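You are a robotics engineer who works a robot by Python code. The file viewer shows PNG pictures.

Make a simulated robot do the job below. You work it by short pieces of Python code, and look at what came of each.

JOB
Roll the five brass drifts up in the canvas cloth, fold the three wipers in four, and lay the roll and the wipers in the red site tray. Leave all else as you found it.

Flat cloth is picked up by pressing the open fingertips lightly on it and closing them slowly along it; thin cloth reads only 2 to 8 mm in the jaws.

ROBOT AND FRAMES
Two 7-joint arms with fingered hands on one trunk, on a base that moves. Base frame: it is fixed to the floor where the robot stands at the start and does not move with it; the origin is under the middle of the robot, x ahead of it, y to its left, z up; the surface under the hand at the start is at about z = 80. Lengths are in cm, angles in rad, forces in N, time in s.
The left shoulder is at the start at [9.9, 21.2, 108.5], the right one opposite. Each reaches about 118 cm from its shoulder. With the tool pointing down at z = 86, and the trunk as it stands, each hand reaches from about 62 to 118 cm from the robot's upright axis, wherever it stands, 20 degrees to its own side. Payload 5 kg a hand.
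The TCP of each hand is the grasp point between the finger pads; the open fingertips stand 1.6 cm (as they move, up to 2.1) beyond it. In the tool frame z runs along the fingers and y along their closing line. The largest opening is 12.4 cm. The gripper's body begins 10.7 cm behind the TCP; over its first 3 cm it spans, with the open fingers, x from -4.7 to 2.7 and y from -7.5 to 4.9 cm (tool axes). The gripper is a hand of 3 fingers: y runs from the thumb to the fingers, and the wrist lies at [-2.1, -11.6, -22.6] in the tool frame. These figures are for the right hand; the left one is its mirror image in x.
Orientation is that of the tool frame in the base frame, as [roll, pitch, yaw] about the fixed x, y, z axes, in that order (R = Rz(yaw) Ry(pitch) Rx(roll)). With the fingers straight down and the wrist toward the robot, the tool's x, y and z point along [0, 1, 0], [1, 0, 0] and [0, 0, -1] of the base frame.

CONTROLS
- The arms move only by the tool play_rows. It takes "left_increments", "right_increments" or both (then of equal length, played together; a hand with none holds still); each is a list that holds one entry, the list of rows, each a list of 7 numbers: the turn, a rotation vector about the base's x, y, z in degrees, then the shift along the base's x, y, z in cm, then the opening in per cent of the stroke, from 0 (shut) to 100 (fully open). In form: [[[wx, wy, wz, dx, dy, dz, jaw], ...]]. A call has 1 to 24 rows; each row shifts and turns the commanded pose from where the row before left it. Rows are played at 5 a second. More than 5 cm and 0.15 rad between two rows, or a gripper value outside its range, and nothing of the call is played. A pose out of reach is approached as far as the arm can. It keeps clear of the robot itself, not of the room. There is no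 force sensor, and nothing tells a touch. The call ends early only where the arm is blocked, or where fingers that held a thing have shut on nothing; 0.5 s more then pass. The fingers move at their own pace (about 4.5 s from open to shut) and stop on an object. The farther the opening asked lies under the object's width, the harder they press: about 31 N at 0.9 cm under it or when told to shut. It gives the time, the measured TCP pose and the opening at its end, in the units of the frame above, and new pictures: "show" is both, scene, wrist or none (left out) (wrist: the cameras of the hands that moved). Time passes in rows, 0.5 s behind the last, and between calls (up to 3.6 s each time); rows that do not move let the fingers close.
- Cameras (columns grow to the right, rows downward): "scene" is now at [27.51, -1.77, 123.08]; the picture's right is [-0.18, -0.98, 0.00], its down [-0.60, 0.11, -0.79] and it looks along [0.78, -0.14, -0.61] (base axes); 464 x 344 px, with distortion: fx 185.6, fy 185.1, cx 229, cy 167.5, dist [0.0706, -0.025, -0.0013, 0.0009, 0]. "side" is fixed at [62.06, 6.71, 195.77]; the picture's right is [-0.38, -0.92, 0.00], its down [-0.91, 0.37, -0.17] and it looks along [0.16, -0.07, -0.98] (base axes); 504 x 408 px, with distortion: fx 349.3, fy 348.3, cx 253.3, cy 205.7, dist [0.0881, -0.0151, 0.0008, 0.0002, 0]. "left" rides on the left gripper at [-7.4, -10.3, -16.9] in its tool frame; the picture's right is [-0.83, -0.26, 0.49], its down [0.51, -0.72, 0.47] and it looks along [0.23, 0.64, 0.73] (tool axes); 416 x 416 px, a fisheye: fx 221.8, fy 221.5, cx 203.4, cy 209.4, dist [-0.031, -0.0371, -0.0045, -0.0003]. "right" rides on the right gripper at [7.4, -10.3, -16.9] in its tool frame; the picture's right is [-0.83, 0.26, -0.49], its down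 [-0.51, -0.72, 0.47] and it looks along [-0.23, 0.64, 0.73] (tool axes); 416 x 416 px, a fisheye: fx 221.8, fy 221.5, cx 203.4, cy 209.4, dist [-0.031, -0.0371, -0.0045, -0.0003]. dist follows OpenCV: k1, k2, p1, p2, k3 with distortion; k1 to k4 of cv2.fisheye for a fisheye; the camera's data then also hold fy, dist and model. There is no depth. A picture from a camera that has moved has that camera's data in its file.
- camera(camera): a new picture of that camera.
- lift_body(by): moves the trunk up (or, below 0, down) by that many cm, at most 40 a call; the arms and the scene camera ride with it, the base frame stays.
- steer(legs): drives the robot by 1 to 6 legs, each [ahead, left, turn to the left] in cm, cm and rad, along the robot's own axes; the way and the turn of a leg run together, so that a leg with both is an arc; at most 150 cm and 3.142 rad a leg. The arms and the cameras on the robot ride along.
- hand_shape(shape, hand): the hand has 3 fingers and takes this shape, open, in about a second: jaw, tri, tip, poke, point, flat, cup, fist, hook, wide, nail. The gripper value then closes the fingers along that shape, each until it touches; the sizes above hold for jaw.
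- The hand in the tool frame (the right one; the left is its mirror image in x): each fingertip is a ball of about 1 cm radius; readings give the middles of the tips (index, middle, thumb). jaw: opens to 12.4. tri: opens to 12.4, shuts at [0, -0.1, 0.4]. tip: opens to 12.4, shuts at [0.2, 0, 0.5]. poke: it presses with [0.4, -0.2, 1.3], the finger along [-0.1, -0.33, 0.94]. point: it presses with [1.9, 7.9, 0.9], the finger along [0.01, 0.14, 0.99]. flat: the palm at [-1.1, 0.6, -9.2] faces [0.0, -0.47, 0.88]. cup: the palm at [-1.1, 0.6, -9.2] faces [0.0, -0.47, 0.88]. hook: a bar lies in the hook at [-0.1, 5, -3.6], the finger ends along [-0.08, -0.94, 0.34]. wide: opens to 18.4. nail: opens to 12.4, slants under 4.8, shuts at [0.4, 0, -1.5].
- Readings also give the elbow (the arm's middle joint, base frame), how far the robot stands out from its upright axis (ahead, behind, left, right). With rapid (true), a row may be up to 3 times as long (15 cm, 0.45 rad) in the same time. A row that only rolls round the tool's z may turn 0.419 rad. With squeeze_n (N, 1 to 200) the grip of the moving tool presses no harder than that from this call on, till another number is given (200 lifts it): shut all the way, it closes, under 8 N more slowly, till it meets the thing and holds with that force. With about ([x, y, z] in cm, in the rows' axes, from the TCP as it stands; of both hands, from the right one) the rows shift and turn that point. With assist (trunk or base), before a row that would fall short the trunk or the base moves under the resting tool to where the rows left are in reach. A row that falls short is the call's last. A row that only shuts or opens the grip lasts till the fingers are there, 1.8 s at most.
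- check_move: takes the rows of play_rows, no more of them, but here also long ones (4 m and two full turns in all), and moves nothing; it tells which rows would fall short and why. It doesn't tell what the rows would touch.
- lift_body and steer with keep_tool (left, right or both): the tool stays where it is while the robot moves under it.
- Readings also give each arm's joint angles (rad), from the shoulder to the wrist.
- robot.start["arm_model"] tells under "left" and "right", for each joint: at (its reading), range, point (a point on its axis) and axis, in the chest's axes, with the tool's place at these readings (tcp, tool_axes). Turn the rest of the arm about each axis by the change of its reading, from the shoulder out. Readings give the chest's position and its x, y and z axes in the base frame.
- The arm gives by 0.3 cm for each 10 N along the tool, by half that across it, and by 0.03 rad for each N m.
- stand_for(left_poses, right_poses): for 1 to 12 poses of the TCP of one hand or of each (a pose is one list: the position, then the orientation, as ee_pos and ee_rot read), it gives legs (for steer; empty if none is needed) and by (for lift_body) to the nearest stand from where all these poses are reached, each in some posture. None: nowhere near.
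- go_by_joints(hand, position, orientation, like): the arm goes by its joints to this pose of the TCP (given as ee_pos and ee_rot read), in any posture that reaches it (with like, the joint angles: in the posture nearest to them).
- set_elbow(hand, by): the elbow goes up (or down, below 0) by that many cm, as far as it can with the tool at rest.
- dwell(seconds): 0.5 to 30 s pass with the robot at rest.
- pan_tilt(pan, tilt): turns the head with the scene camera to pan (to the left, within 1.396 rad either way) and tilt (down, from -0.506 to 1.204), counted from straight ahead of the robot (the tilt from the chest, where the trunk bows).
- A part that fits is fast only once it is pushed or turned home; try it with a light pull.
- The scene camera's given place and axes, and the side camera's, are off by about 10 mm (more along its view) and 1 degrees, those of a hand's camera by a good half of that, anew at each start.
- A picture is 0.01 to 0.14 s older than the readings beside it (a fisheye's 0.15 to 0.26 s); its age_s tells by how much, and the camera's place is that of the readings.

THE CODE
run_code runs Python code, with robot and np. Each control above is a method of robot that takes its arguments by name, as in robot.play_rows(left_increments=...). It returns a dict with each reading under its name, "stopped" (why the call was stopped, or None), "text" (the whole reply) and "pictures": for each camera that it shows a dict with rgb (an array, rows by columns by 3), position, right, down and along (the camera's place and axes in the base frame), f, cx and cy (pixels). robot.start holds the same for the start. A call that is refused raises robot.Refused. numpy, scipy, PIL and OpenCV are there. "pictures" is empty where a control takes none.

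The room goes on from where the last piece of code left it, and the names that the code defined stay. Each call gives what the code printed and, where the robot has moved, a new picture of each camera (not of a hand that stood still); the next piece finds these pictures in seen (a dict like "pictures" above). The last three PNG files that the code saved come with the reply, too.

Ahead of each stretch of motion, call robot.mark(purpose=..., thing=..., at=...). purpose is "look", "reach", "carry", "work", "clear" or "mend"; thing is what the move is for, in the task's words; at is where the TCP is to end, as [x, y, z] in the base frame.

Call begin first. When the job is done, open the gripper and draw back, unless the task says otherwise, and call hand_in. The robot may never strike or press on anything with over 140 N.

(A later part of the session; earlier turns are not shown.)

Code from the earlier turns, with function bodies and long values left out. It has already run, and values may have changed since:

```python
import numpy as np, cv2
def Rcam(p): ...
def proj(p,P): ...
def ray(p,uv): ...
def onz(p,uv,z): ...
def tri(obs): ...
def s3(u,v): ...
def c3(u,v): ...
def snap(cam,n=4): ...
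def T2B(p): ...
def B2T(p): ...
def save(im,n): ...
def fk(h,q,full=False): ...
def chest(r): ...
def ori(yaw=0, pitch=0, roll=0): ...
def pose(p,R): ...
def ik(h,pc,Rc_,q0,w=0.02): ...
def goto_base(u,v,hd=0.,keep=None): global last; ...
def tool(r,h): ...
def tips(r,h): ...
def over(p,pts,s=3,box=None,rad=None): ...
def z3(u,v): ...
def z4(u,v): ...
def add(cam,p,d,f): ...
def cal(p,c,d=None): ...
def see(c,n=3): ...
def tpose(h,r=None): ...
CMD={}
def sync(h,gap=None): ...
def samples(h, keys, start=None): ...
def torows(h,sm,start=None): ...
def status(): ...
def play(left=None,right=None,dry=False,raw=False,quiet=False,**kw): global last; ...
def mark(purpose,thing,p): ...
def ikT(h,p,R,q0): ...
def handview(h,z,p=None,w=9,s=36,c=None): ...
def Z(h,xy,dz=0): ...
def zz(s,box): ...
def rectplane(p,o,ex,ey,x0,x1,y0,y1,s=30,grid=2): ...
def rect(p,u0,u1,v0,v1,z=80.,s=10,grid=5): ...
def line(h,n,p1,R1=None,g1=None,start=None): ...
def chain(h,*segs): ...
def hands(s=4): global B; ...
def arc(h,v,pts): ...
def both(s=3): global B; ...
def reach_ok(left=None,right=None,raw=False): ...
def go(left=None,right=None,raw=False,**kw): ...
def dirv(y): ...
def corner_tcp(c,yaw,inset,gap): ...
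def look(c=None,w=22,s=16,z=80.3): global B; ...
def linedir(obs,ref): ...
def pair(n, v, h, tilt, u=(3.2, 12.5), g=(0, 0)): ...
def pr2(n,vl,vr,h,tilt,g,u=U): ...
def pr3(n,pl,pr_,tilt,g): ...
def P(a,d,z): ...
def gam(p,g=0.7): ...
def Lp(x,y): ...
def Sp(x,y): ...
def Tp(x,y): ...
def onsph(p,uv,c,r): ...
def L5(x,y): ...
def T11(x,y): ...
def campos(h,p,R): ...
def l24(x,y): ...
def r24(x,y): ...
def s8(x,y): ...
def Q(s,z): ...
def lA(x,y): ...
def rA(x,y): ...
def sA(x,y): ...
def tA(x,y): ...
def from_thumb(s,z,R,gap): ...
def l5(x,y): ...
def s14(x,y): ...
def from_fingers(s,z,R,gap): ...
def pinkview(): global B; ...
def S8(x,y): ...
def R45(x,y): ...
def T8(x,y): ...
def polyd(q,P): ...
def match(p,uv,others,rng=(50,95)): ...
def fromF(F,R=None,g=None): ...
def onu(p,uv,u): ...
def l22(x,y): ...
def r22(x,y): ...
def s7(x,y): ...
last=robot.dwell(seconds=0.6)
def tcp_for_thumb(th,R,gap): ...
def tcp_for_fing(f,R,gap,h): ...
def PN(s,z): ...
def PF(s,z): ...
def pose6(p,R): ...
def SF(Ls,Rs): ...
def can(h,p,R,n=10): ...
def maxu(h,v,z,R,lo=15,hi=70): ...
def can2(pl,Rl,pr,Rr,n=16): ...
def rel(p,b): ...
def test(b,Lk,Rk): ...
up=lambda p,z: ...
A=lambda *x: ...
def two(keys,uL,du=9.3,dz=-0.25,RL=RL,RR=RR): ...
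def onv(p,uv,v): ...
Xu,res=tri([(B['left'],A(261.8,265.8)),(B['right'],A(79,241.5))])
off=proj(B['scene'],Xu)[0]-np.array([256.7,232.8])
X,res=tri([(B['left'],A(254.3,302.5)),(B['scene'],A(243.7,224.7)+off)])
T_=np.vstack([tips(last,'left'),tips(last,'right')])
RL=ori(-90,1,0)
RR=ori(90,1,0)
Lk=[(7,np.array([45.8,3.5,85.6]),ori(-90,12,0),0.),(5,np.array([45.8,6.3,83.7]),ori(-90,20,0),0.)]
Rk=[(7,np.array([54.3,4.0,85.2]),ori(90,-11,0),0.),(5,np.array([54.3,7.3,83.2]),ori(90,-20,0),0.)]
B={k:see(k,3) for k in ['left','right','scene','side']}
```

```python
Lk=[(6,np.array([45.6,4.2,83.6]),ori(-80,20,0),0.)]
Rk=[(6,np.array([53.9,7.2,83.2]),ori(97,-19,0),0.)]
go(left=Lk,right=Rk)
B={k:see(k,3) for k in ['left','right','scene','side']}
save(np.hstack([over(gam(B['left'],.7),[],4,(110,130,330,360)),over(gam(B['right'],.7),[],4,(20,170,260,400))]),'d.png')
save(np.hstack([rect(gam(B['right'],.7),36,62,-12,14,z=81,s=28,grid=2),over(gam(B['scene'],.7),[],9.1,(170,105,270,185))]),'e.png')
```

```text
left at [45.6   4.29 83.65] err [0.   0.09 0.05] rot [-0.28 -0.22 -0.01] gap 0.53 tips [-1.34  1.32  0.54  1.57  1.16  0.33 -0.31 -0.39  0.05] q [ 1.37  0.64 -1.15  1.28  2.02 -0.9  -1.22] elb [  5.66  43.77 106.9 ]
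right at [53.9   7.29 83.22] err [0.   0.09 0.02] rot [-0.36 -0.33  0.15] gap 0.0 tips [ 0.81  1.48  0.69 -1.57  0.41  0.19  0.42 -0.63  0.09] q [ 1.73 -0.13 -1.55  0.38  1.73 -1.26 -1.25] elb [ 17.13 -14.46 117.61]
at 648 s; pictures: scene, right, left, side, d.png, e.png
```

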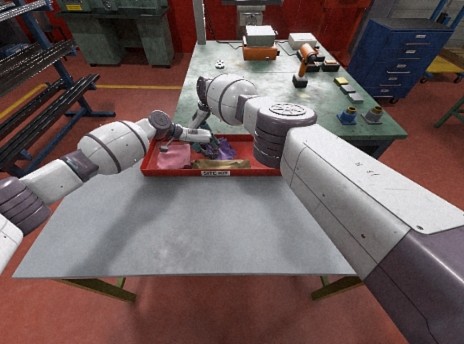

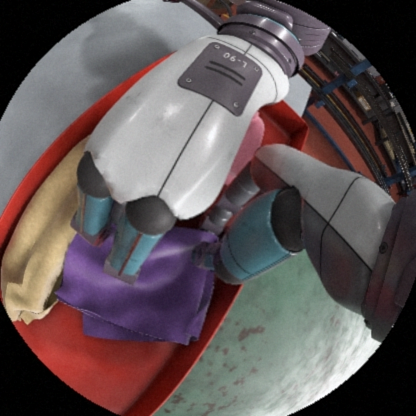

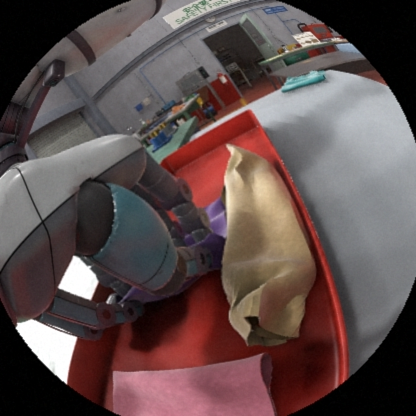

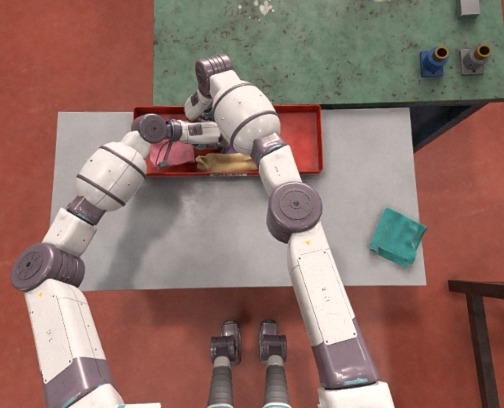

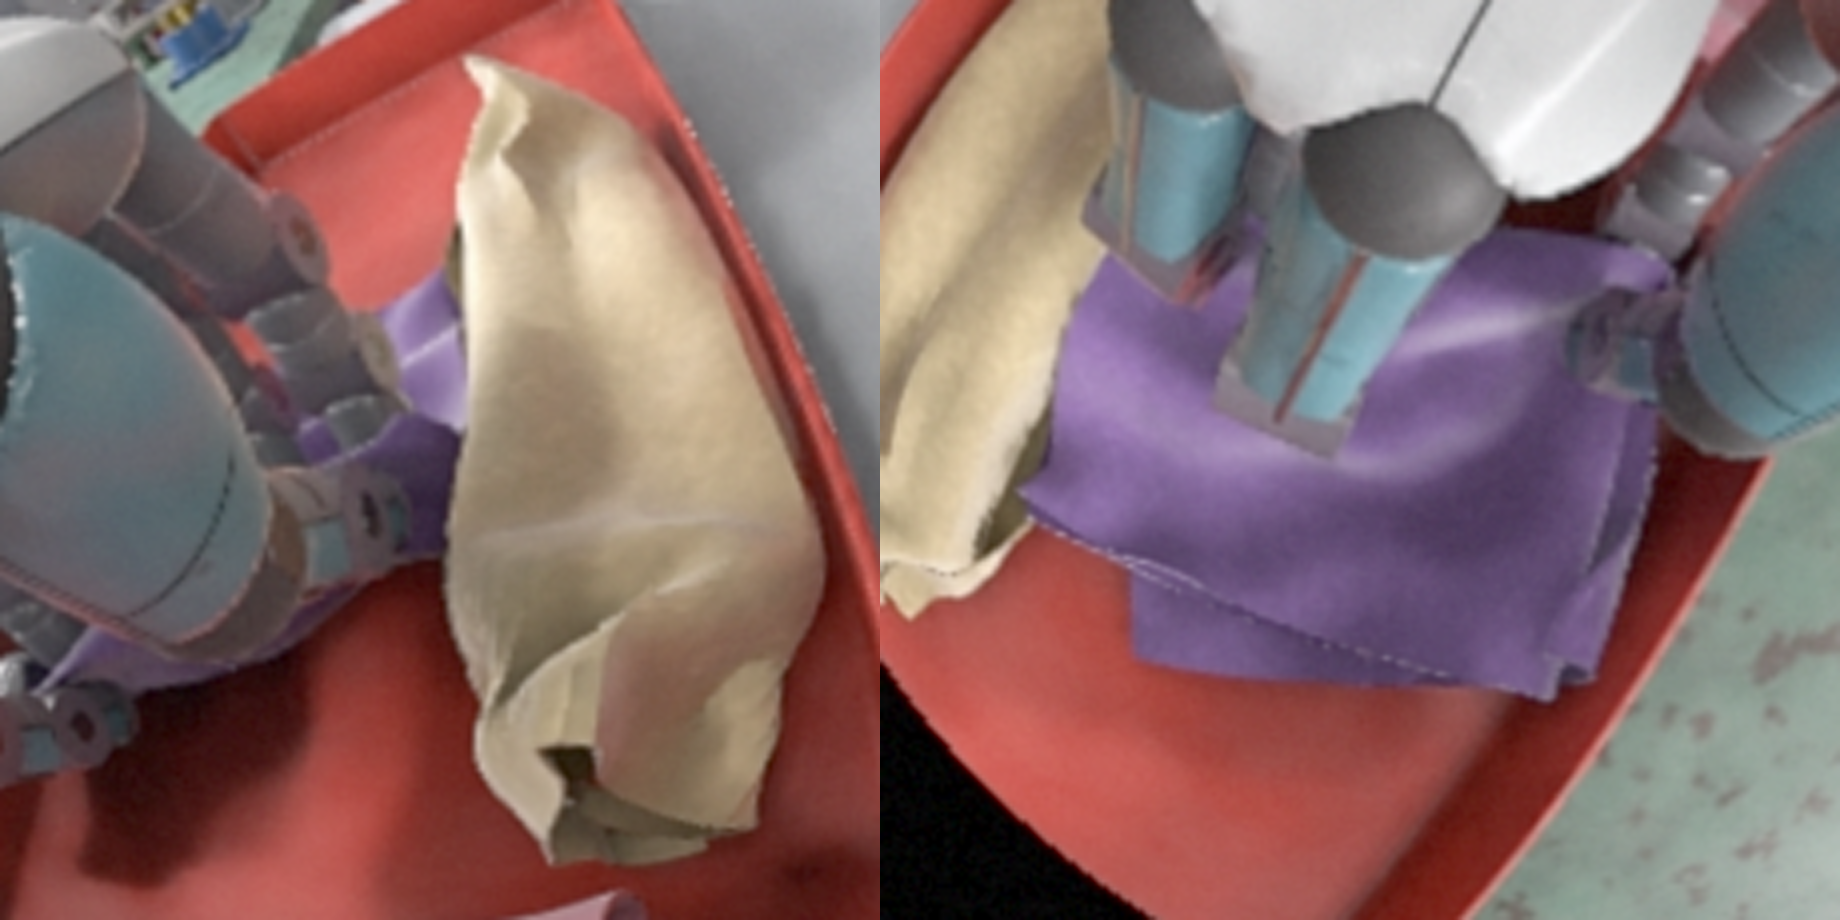

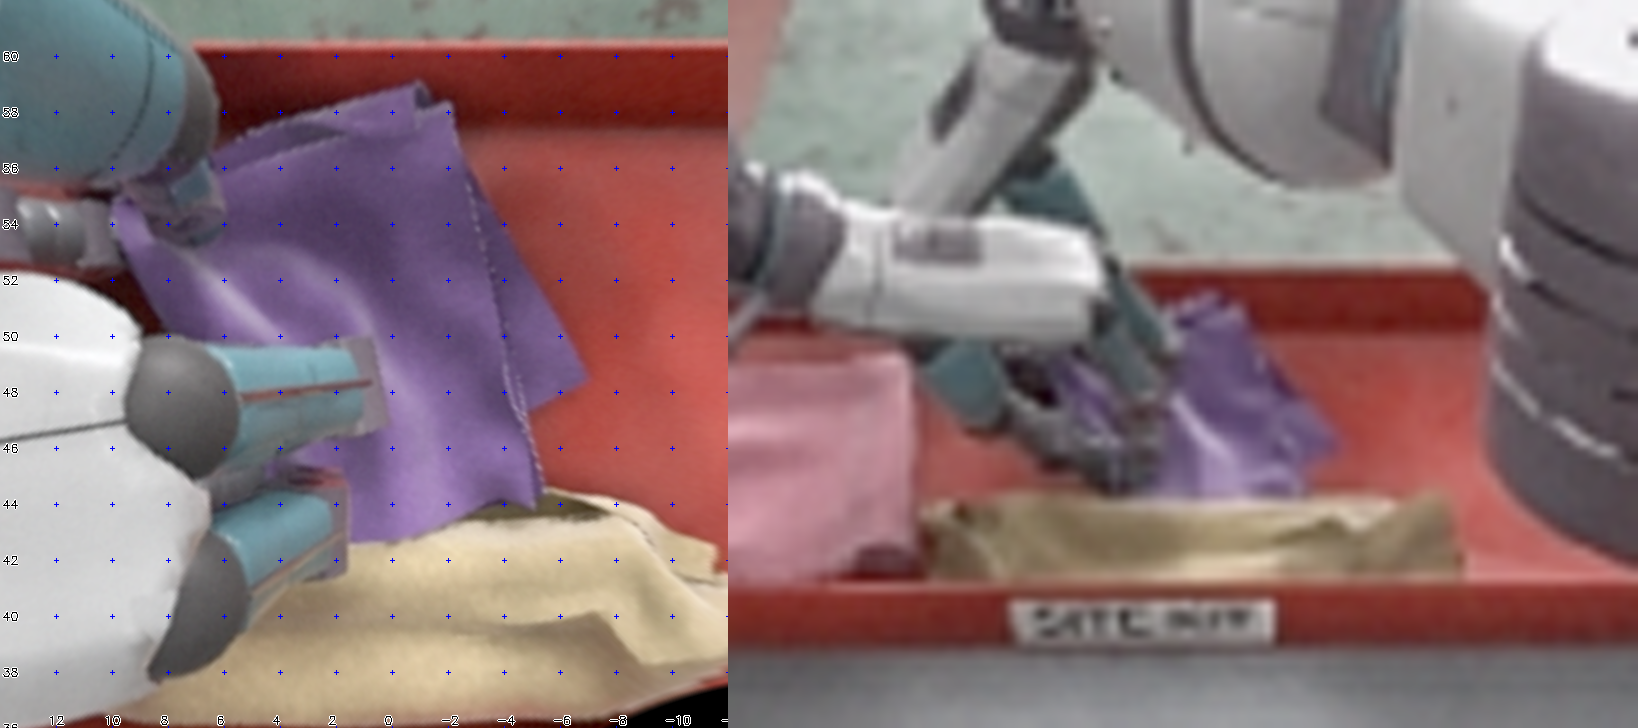

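```python
Lk=[(6,np.array([45.7,7.0,83.5]),ori(-91,20,0),0.)]
Rk=[(6,np.array([54.2,7.4,83.0]),ori(90,-20,0),0.)]
go(left=Lk,right=Rk)
mark('mend','purple wiper',(47.5,-5,83))
Rk=[(5,np.array([54.2,8.0,83.7]),ori(90,-20,0),(2.8,)),(4,np.array([54.3,8.2,87.2]),ori(90,-16,0),2.8),(8,np.array([54.3,-3,89.0]),ori(90,14,0),4.0)]
try: go(right=Rk)
except RuntimeError: pass
B={k:see(k,4) for k in ['left','right','scene','side']}
save(np.hstack([over(gam(B['left'],.7),[],4,(110,130,330,360)),over(gam(B['right'],.7),[],4,(20,130,260,360))]),'a.png')
save(np.hstack([rect(gam(B['right'],.7),36,62,-12,14,z=80.8,s=28,grid=2),over(gam(B['scene'],.7),[],9.1,(170,105,270,185))]),'b.png')
```

```text
left at [45.58  7.04 83.47] err [-0.12  0.04 -0.03] rot [ 0.2  -0.12  0.27] gap 0.53 tips [-1.34  1.32  0.54  1.57  1.16  0.33 -0.37 -0.44  0.15] q [ 1.4   0.59 -1.12  1.13  2.08 -1.14 -1.42] elb [  7.3   41.82 107.2 ]
right at [54.23  7.5  83.11] err [0.03 0.1  0.11] rot [-0.09 -0.11 -0.13] gap 0.0 tips [ 0.81  1.48  0.69 -1.57  0.41  0.19  0.42 -0.63  0.09] q [ 1.73 -0.14 -1.55  0.37  1.71 -1.23 -1.12] elb [ 17.08 -14.05 117.6 ]
left at [45.61  7.06 83.54] err [-0.09  0.06  0.04] rot [-0.03 -0.11  0.1 ] gap 0.53 tips [-1.34  1.32  0.54  1.57  1.16  0.33 -0.37 -0.44  0.15] q [ 1.41  0.59 -1.14  1.13  2.1  -1.14 -1.42] elb [  7.43  41.98 107.49]
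right at [54.36 -2.88 89.04] err [0.06 0.12 0.04] rot [-0.1  -0.11 -0.07] gap 3.81 tips [ 0.86  3.    0.56 -1.59  2.97  0.48 -0.03 -3.09  0.39] q [ 1.62  0.32 -1.27  0.81  2.07 -1.15 -1.34] elb [ 15.69 -36.07 113.69]
at 654 s; pictures: scene, right, left, side, a.png, b.png
```

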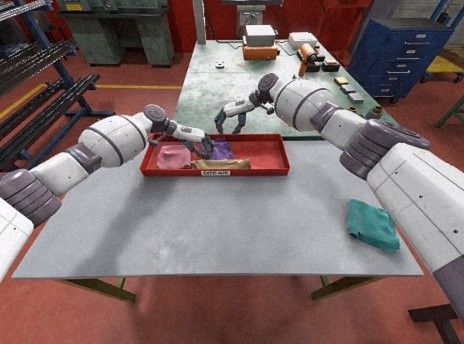

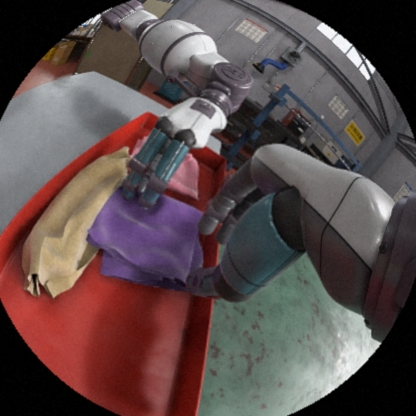

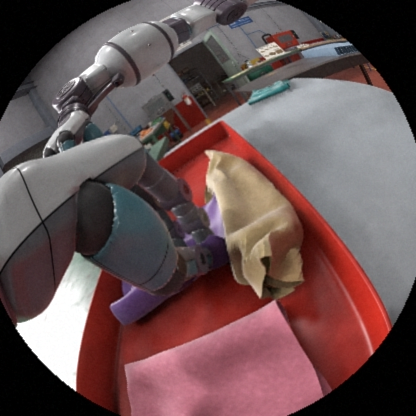

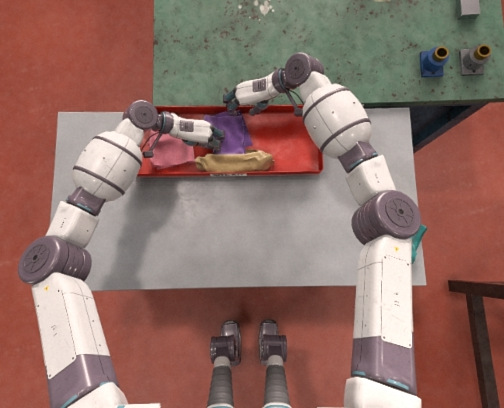

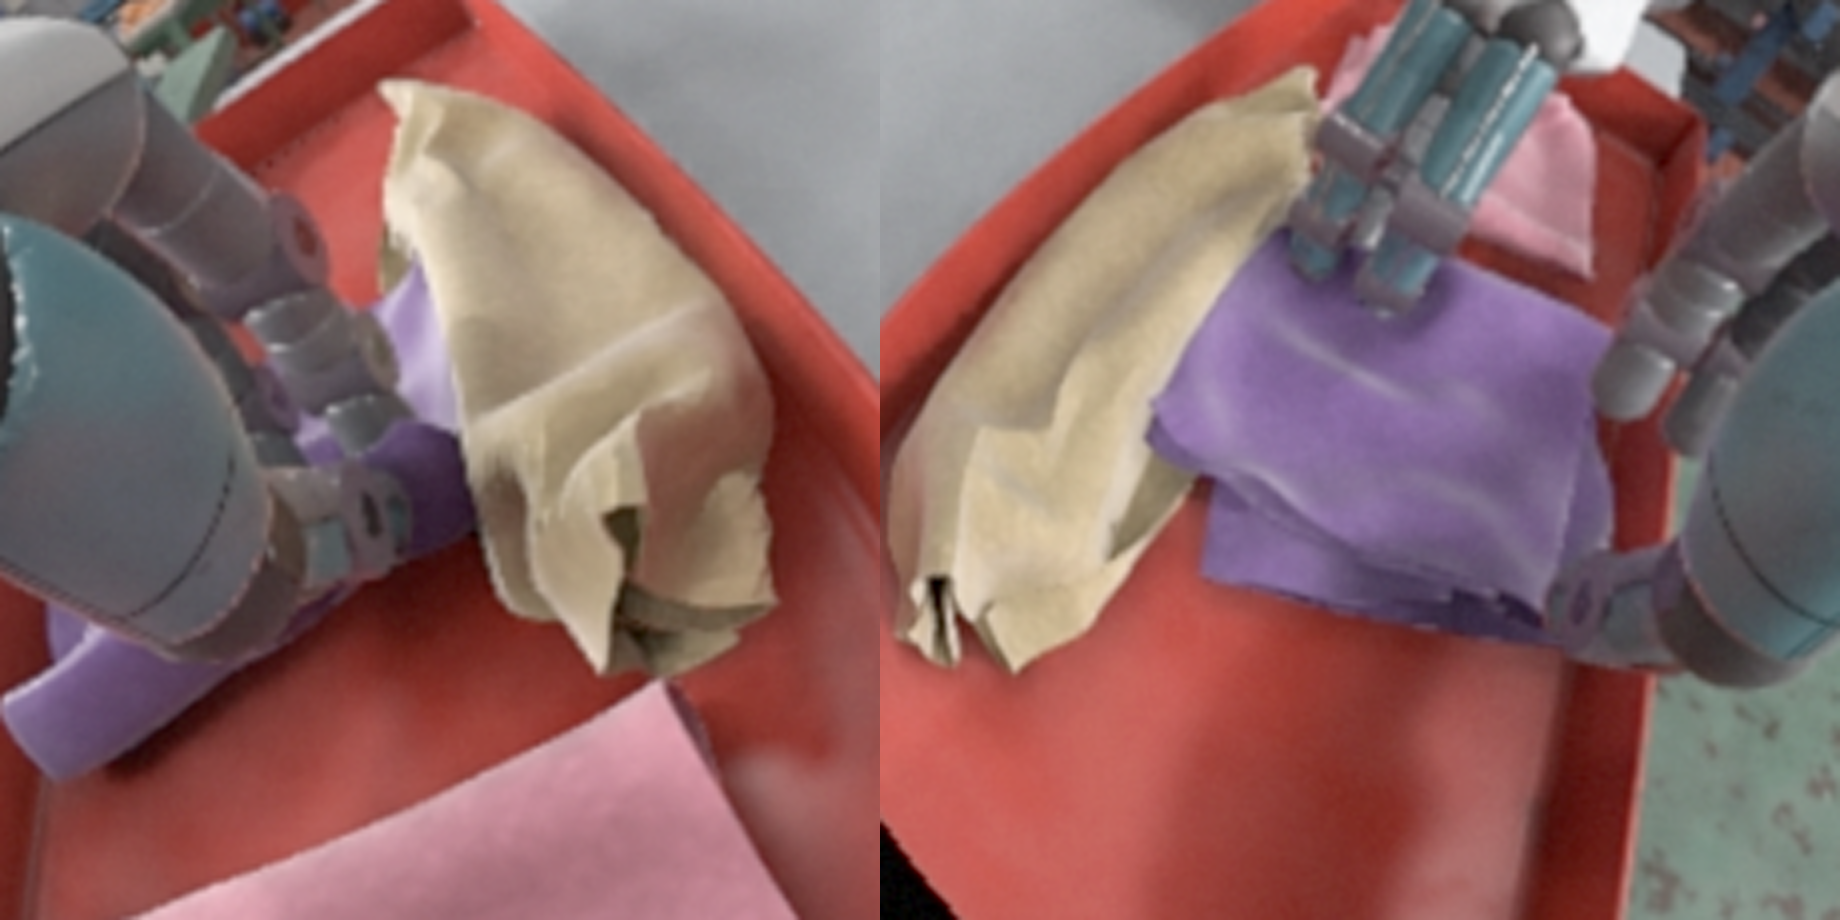

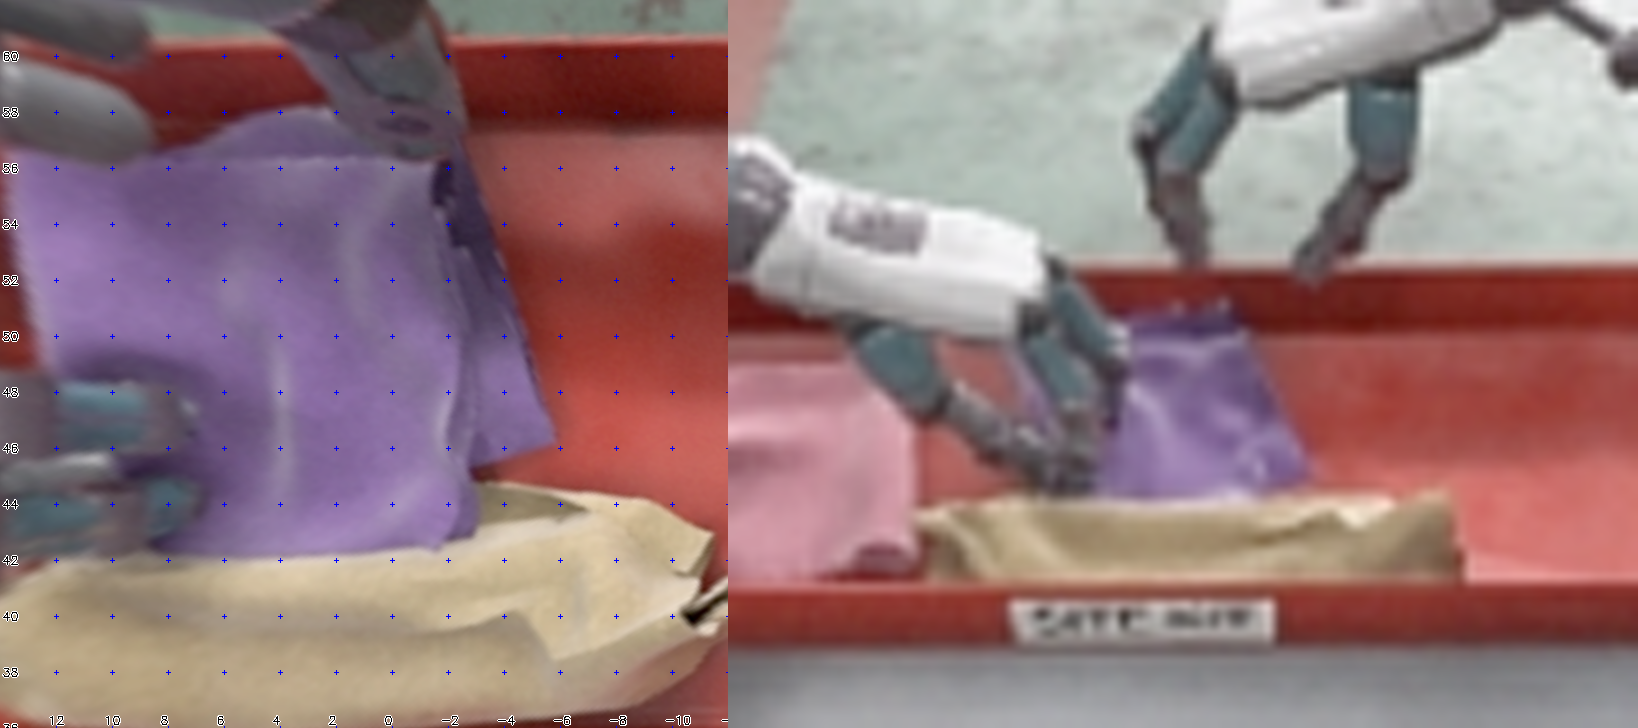

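```python
Rt=ori(90,25,0)
t0=tcp_for_thumb((47.3,-4.8,81.15),Rt,4.0);print(t0)
Rk=[(7,t0+np.array([0,-0.3,2.6]),Rt,4.0),(4,t0,Rt,4.0),(1,)]
go(right=Rk)
B={k:see(k,3) for k in ['right']}
save(np.hstack([handview('right',80.6,B['right'],w=9),over(gam(B['right'],.7),[],4.05,(100,170,260,330))]),'d.png')
print(B2T(tips(last,'right')).round(2))
```

```text
[47.3  -2.25 82.78]
left at [45.57  7.04 83.53] err [-0.13  0.04  0.03] rot [-0.03 -0.11  0.1 ] gap 0.53 tips [-1.34  1.32  0.54  1.57  1.16  0.33 -0.37 -0.44  0.15] q [ 1.41  0.59 -1.14  1.12  2.1  -1.14 -1.43] elb [  7.34  41.95 107.5 ]
right at [47.36 -2.26 83.03] err [ 0.06 -0.01  0.25] rot [-0.5  -0.11 -0.13] gap 4.09 tips [ 0.86  3.    0.56 -1.59  2.97  0.48 -0.03 -2.84  0.29] q [ 1.43  0.44 -1.19  1.04  2.16 -1.03 -1.43] elb [ 10.55 -41.85 106.6 ]
[[46.5   0.71 83.76]
 [48.95  0.64 83.83]
 [47.38 -4.72 81.59]]
at 657 s; pictures: scene, right, side, d.png
```

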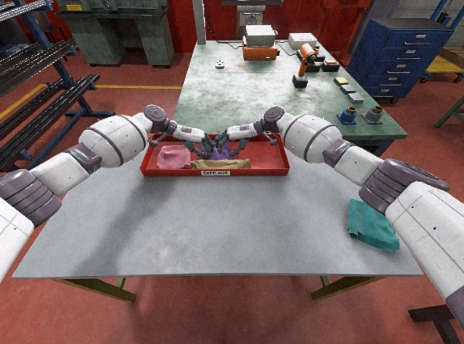

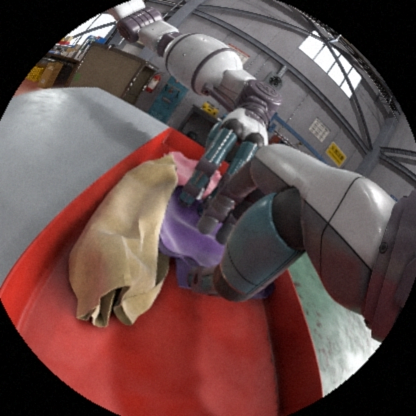

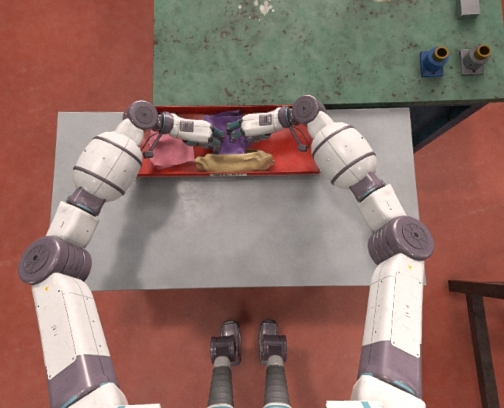

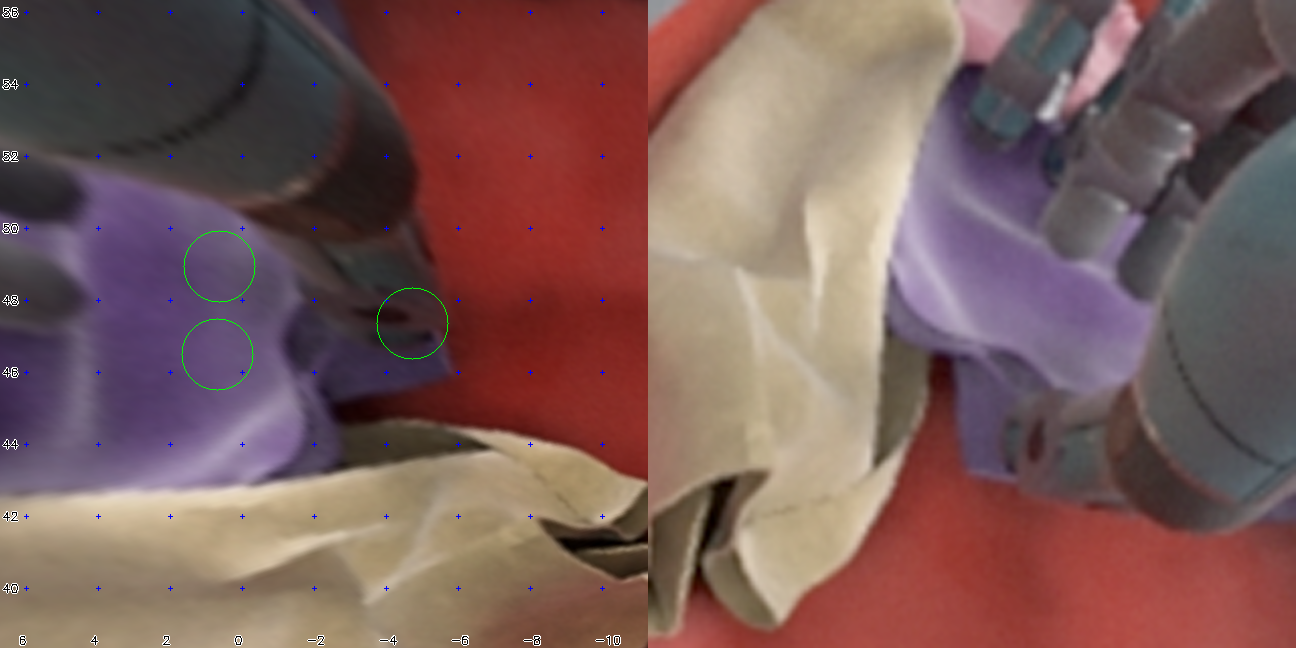

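```python
go(right=[(7,t0+np.array([-2.1,0.35,0.1]),Rt,4.0)])
B={k:see(k,3) for k in ['right','left','scene']}
save(np.hstack([handview('right',80.6,B['right'],w=9),over(gam(B['right'],.7),[],4.05,(100,170,260,330))]),'a.png')
save(over(gam(B['scene'],.7),[],10,(170,105,270,185)),'b.png')
```

```text
left at [45.56  7.08 83.55] err [-0.14  0.08  0.05] rot [-0.09 -0.17  0.1 ] gap 0.48 tips [-0.87  1.36  0.54  1.55  0.97  0.43 -0.21 -0.57  0.14] q [ 1.4   0.59 -1.14  1.12  2.1  -1.14 -1.43] elb [  7.29  42.04 107.48]
right at [45.31 -1.94 83.21] err [ 0.11 -0.04  0.33] rot [-0.27 -0.17 -0.19] gap 4.22 tips [ 0.86  3.    0.56 -1.61  2.98  0.52 -0.01 -3.07  0.29] q [ 1.41  0.48 -1.19  1.14  2.14 -0.99 -1.39] elb [  9.4  -43.55 106.1 ]
at 659 s; pictures: scene, right, side, a.png, b.png
```

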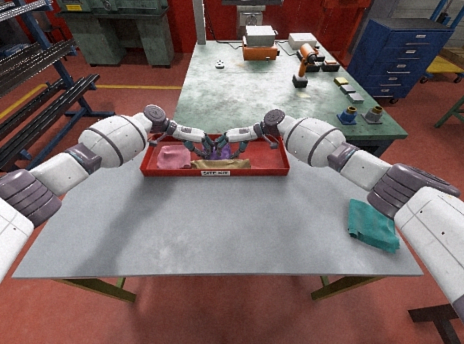

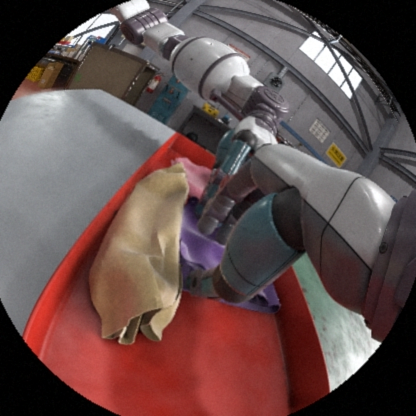

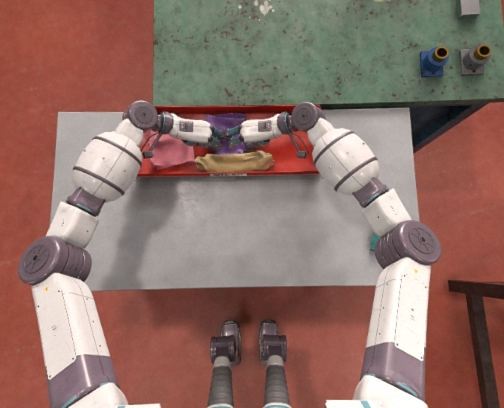

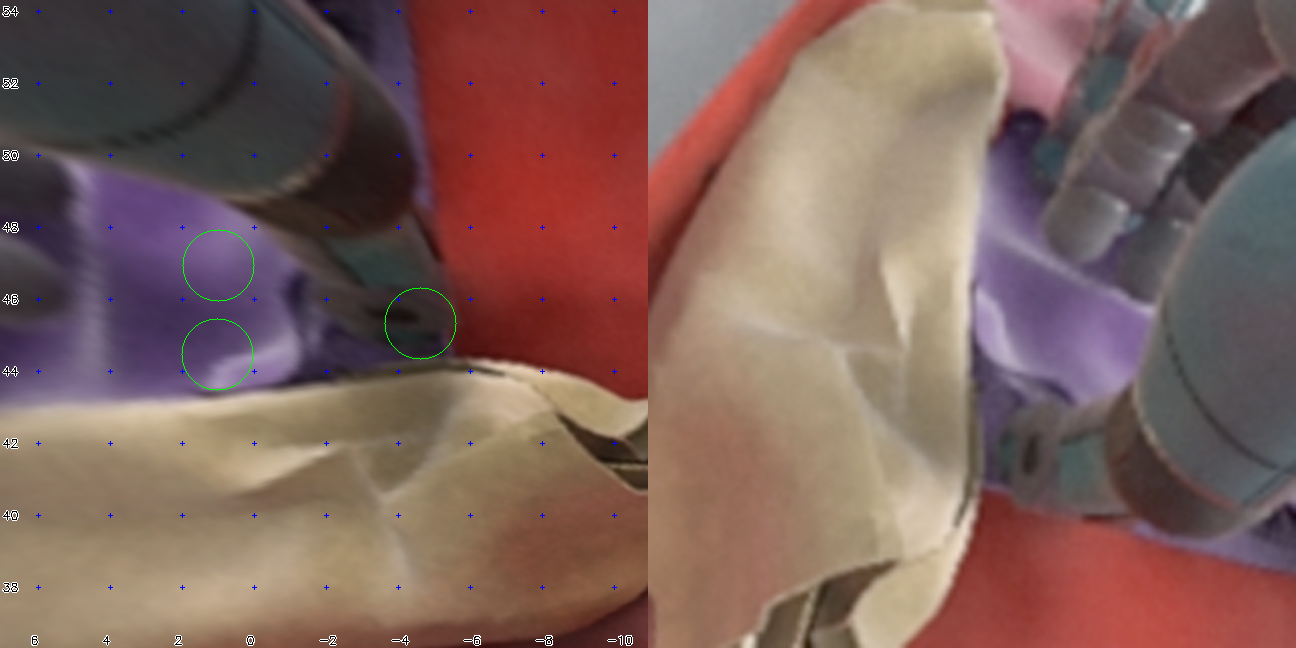

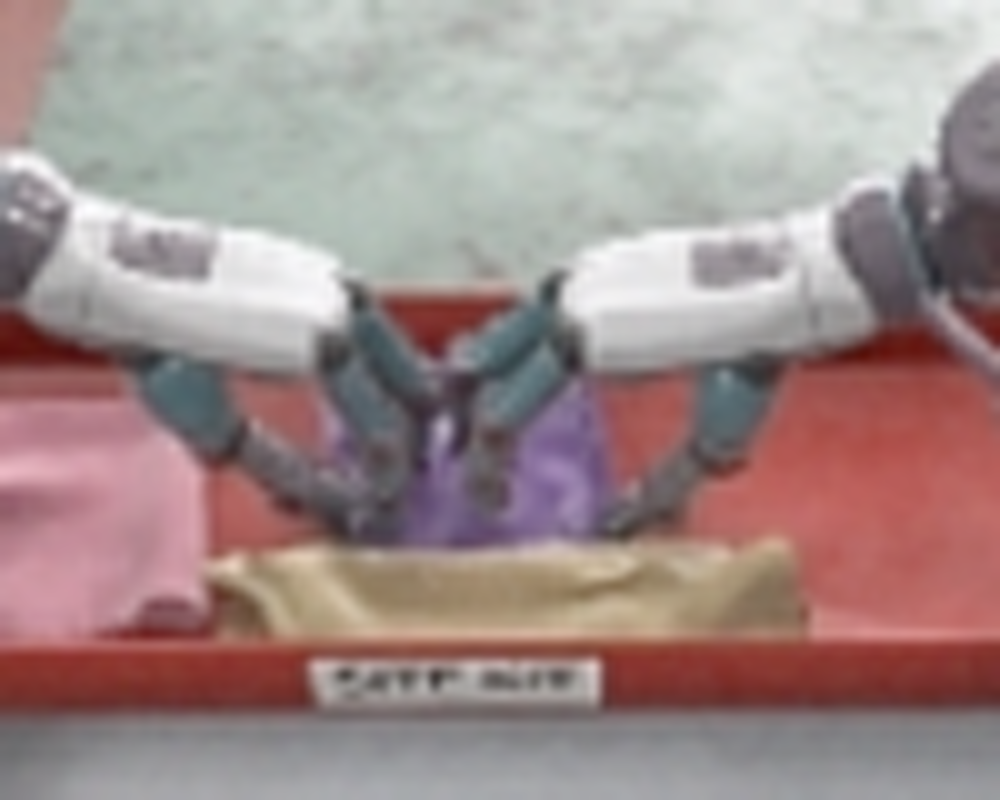

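```python
c=CMD['right'][0]
try: go(right=[(3,c+np.array([0.3,-1.0,2.2]),Rt,4.0),(6,np.array([52,-7,90.]),ori(90,8,0),4.0)])
except RuntimeError: pass
B={k:see(k,4) for k in ['left','right','scene','side']}
save(np.hstack([over(gam(B['left'],.7),[],4,(110,130,330,360)),over(gam(B['right'],.7),[],4,(20,110,260,340))]),'d.png')
save(np.hstack([rect(gam(B['right'],.7),36,62,-12,14,z=81,s=24,grid=2),rect(gam(B['side'],.7),36,62,-12,14,z=81,s=24,grid=2),over(gam(B['scene'],.7),[],7.8,(190,105,270,185))]),'e.png')
```

```text
left at [45.62  7.08 83.5 ] err [-0.08  0.08  0.  ] rot [ 0.03 -0.12  0.05] gap 0.2 tips [-0.79  1.29  0.5   1.61  0.94  0.4  -0.21 -0.57  0.14] q [ 1.41  0.59 -1.14  1.12  2.1  -1.14 -1.43] elb [  7.44  41.98 107.49]
right at [52.05 -6.95 90.01] err [0.05 0.05 0.01] rot [-0.12 -0.    0.04] gap 4.16 tips [ 0.86  3.    0.56 -1.61  3.02  0.5  -0.01 -3.07  0.29] q [ 1.66  0.43 -1.33  0.98  2.   -1.15 -1.23] elb [ 14.63 -41.01 115.19]
at 662 s; pictures: scene, right, side, d.png, e.png
```

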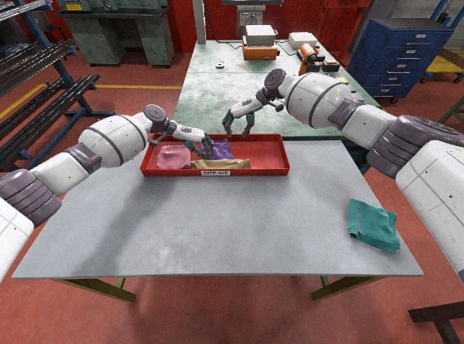

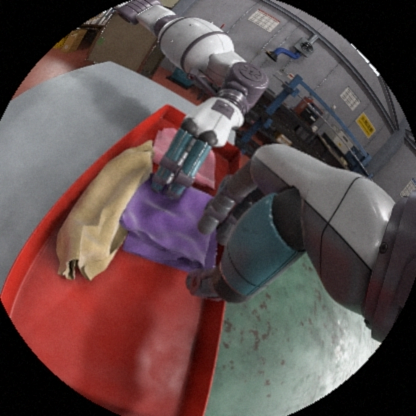

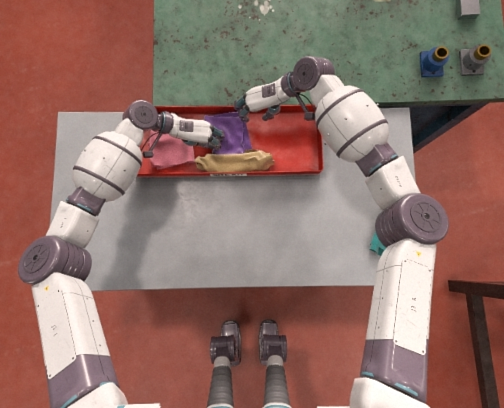

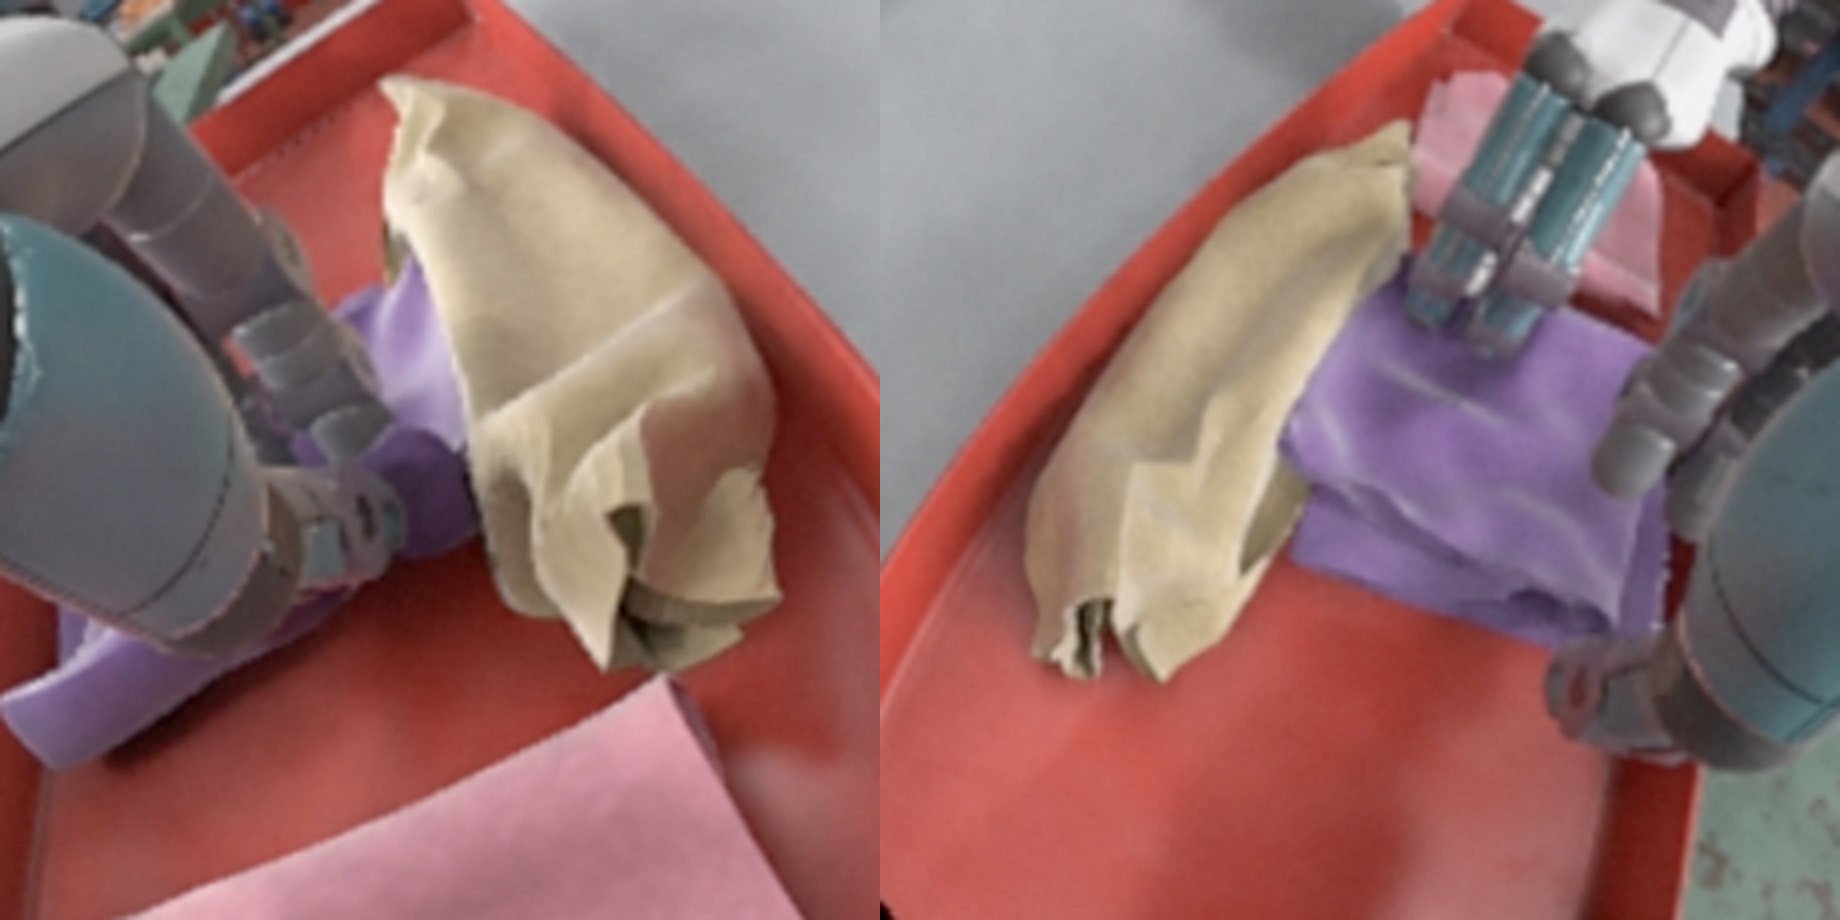

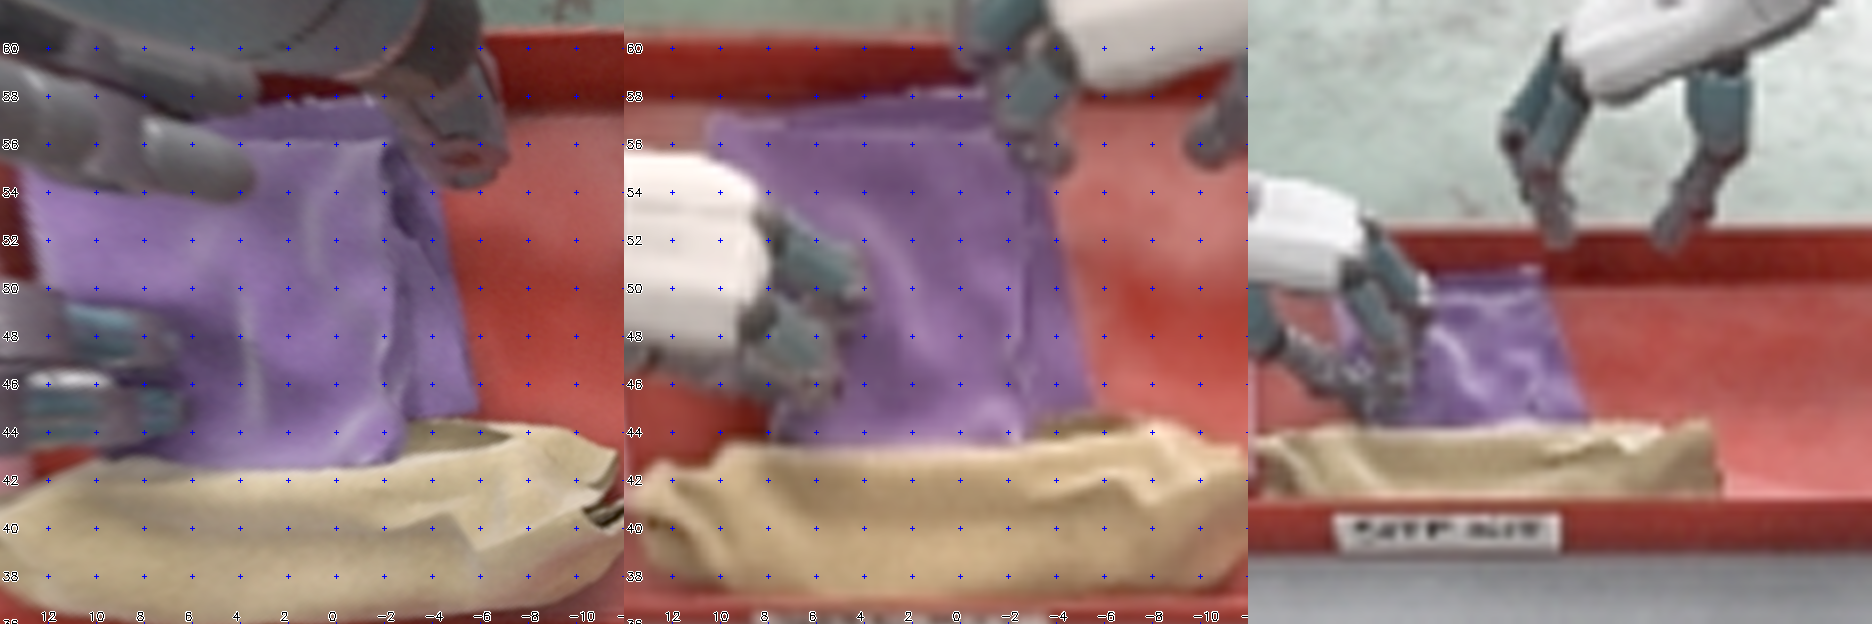

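```python
RLs=ori(-90,1.5,0)
Lk=chain('left',(5,np.array([46.0,7.0,82.5]),RLs,0.),(8,np.array([46.1,5.2,82.5]),RLs,3.8),(1,None,None,None),(5,np.array([46.2,5.2,88.]),RLs,4.0))
try: go(left=Lk,raw=True)
except RuntimeError: pass
B={k:see(k,4) for k in ['left','right','scene','side']}
save(np.hstack([over(gam(B['left'],.7),[],4,(110,130,330,360)),over(gam(B['right'],.7),[],4,(20,110,260,340))]),'a.png')
save(np.hstack([rect(gam(B['right'],.7),36,62,-12,14,z=81,s=24,grid=2),rect(gam(B['side'],.7),36,62,-12,14,z=81,s=24,grid=2),over(gam(B['scene'],.7),[],7.8,(190,105,270,185))]),'b.png')
```

```text
left at [46.11  5.34 87.99] err [-0.09  0.14 -0.01] rot [ 0.21 -0.17 -0.04] gap 4.07 tips [-0.82  2.96  0.44  1.62  2.88  0.46  0.01 -2.99  0.47] q [ 1.59  0.57 -1.31  1.25  1.83 -1.14 -1.08] elb [ 10.91  41.08 113.89]
right at [52.   -6.98 90.09] err [0.   0.02 0.09] rot [-0.12 -0.11  0.04] gap 4.16 tips [ 0.86  3.    0.56 -1.61  3.02  0.5  -0.01 -3.07  0.29] q [ 1.65  0.43 -1.33  0.98  2.   -1.15 -1.23] elb [ 14.59 -40.9  115.3 ]
at 666 s; pictures: scene, left, side, a.png, b.png
```

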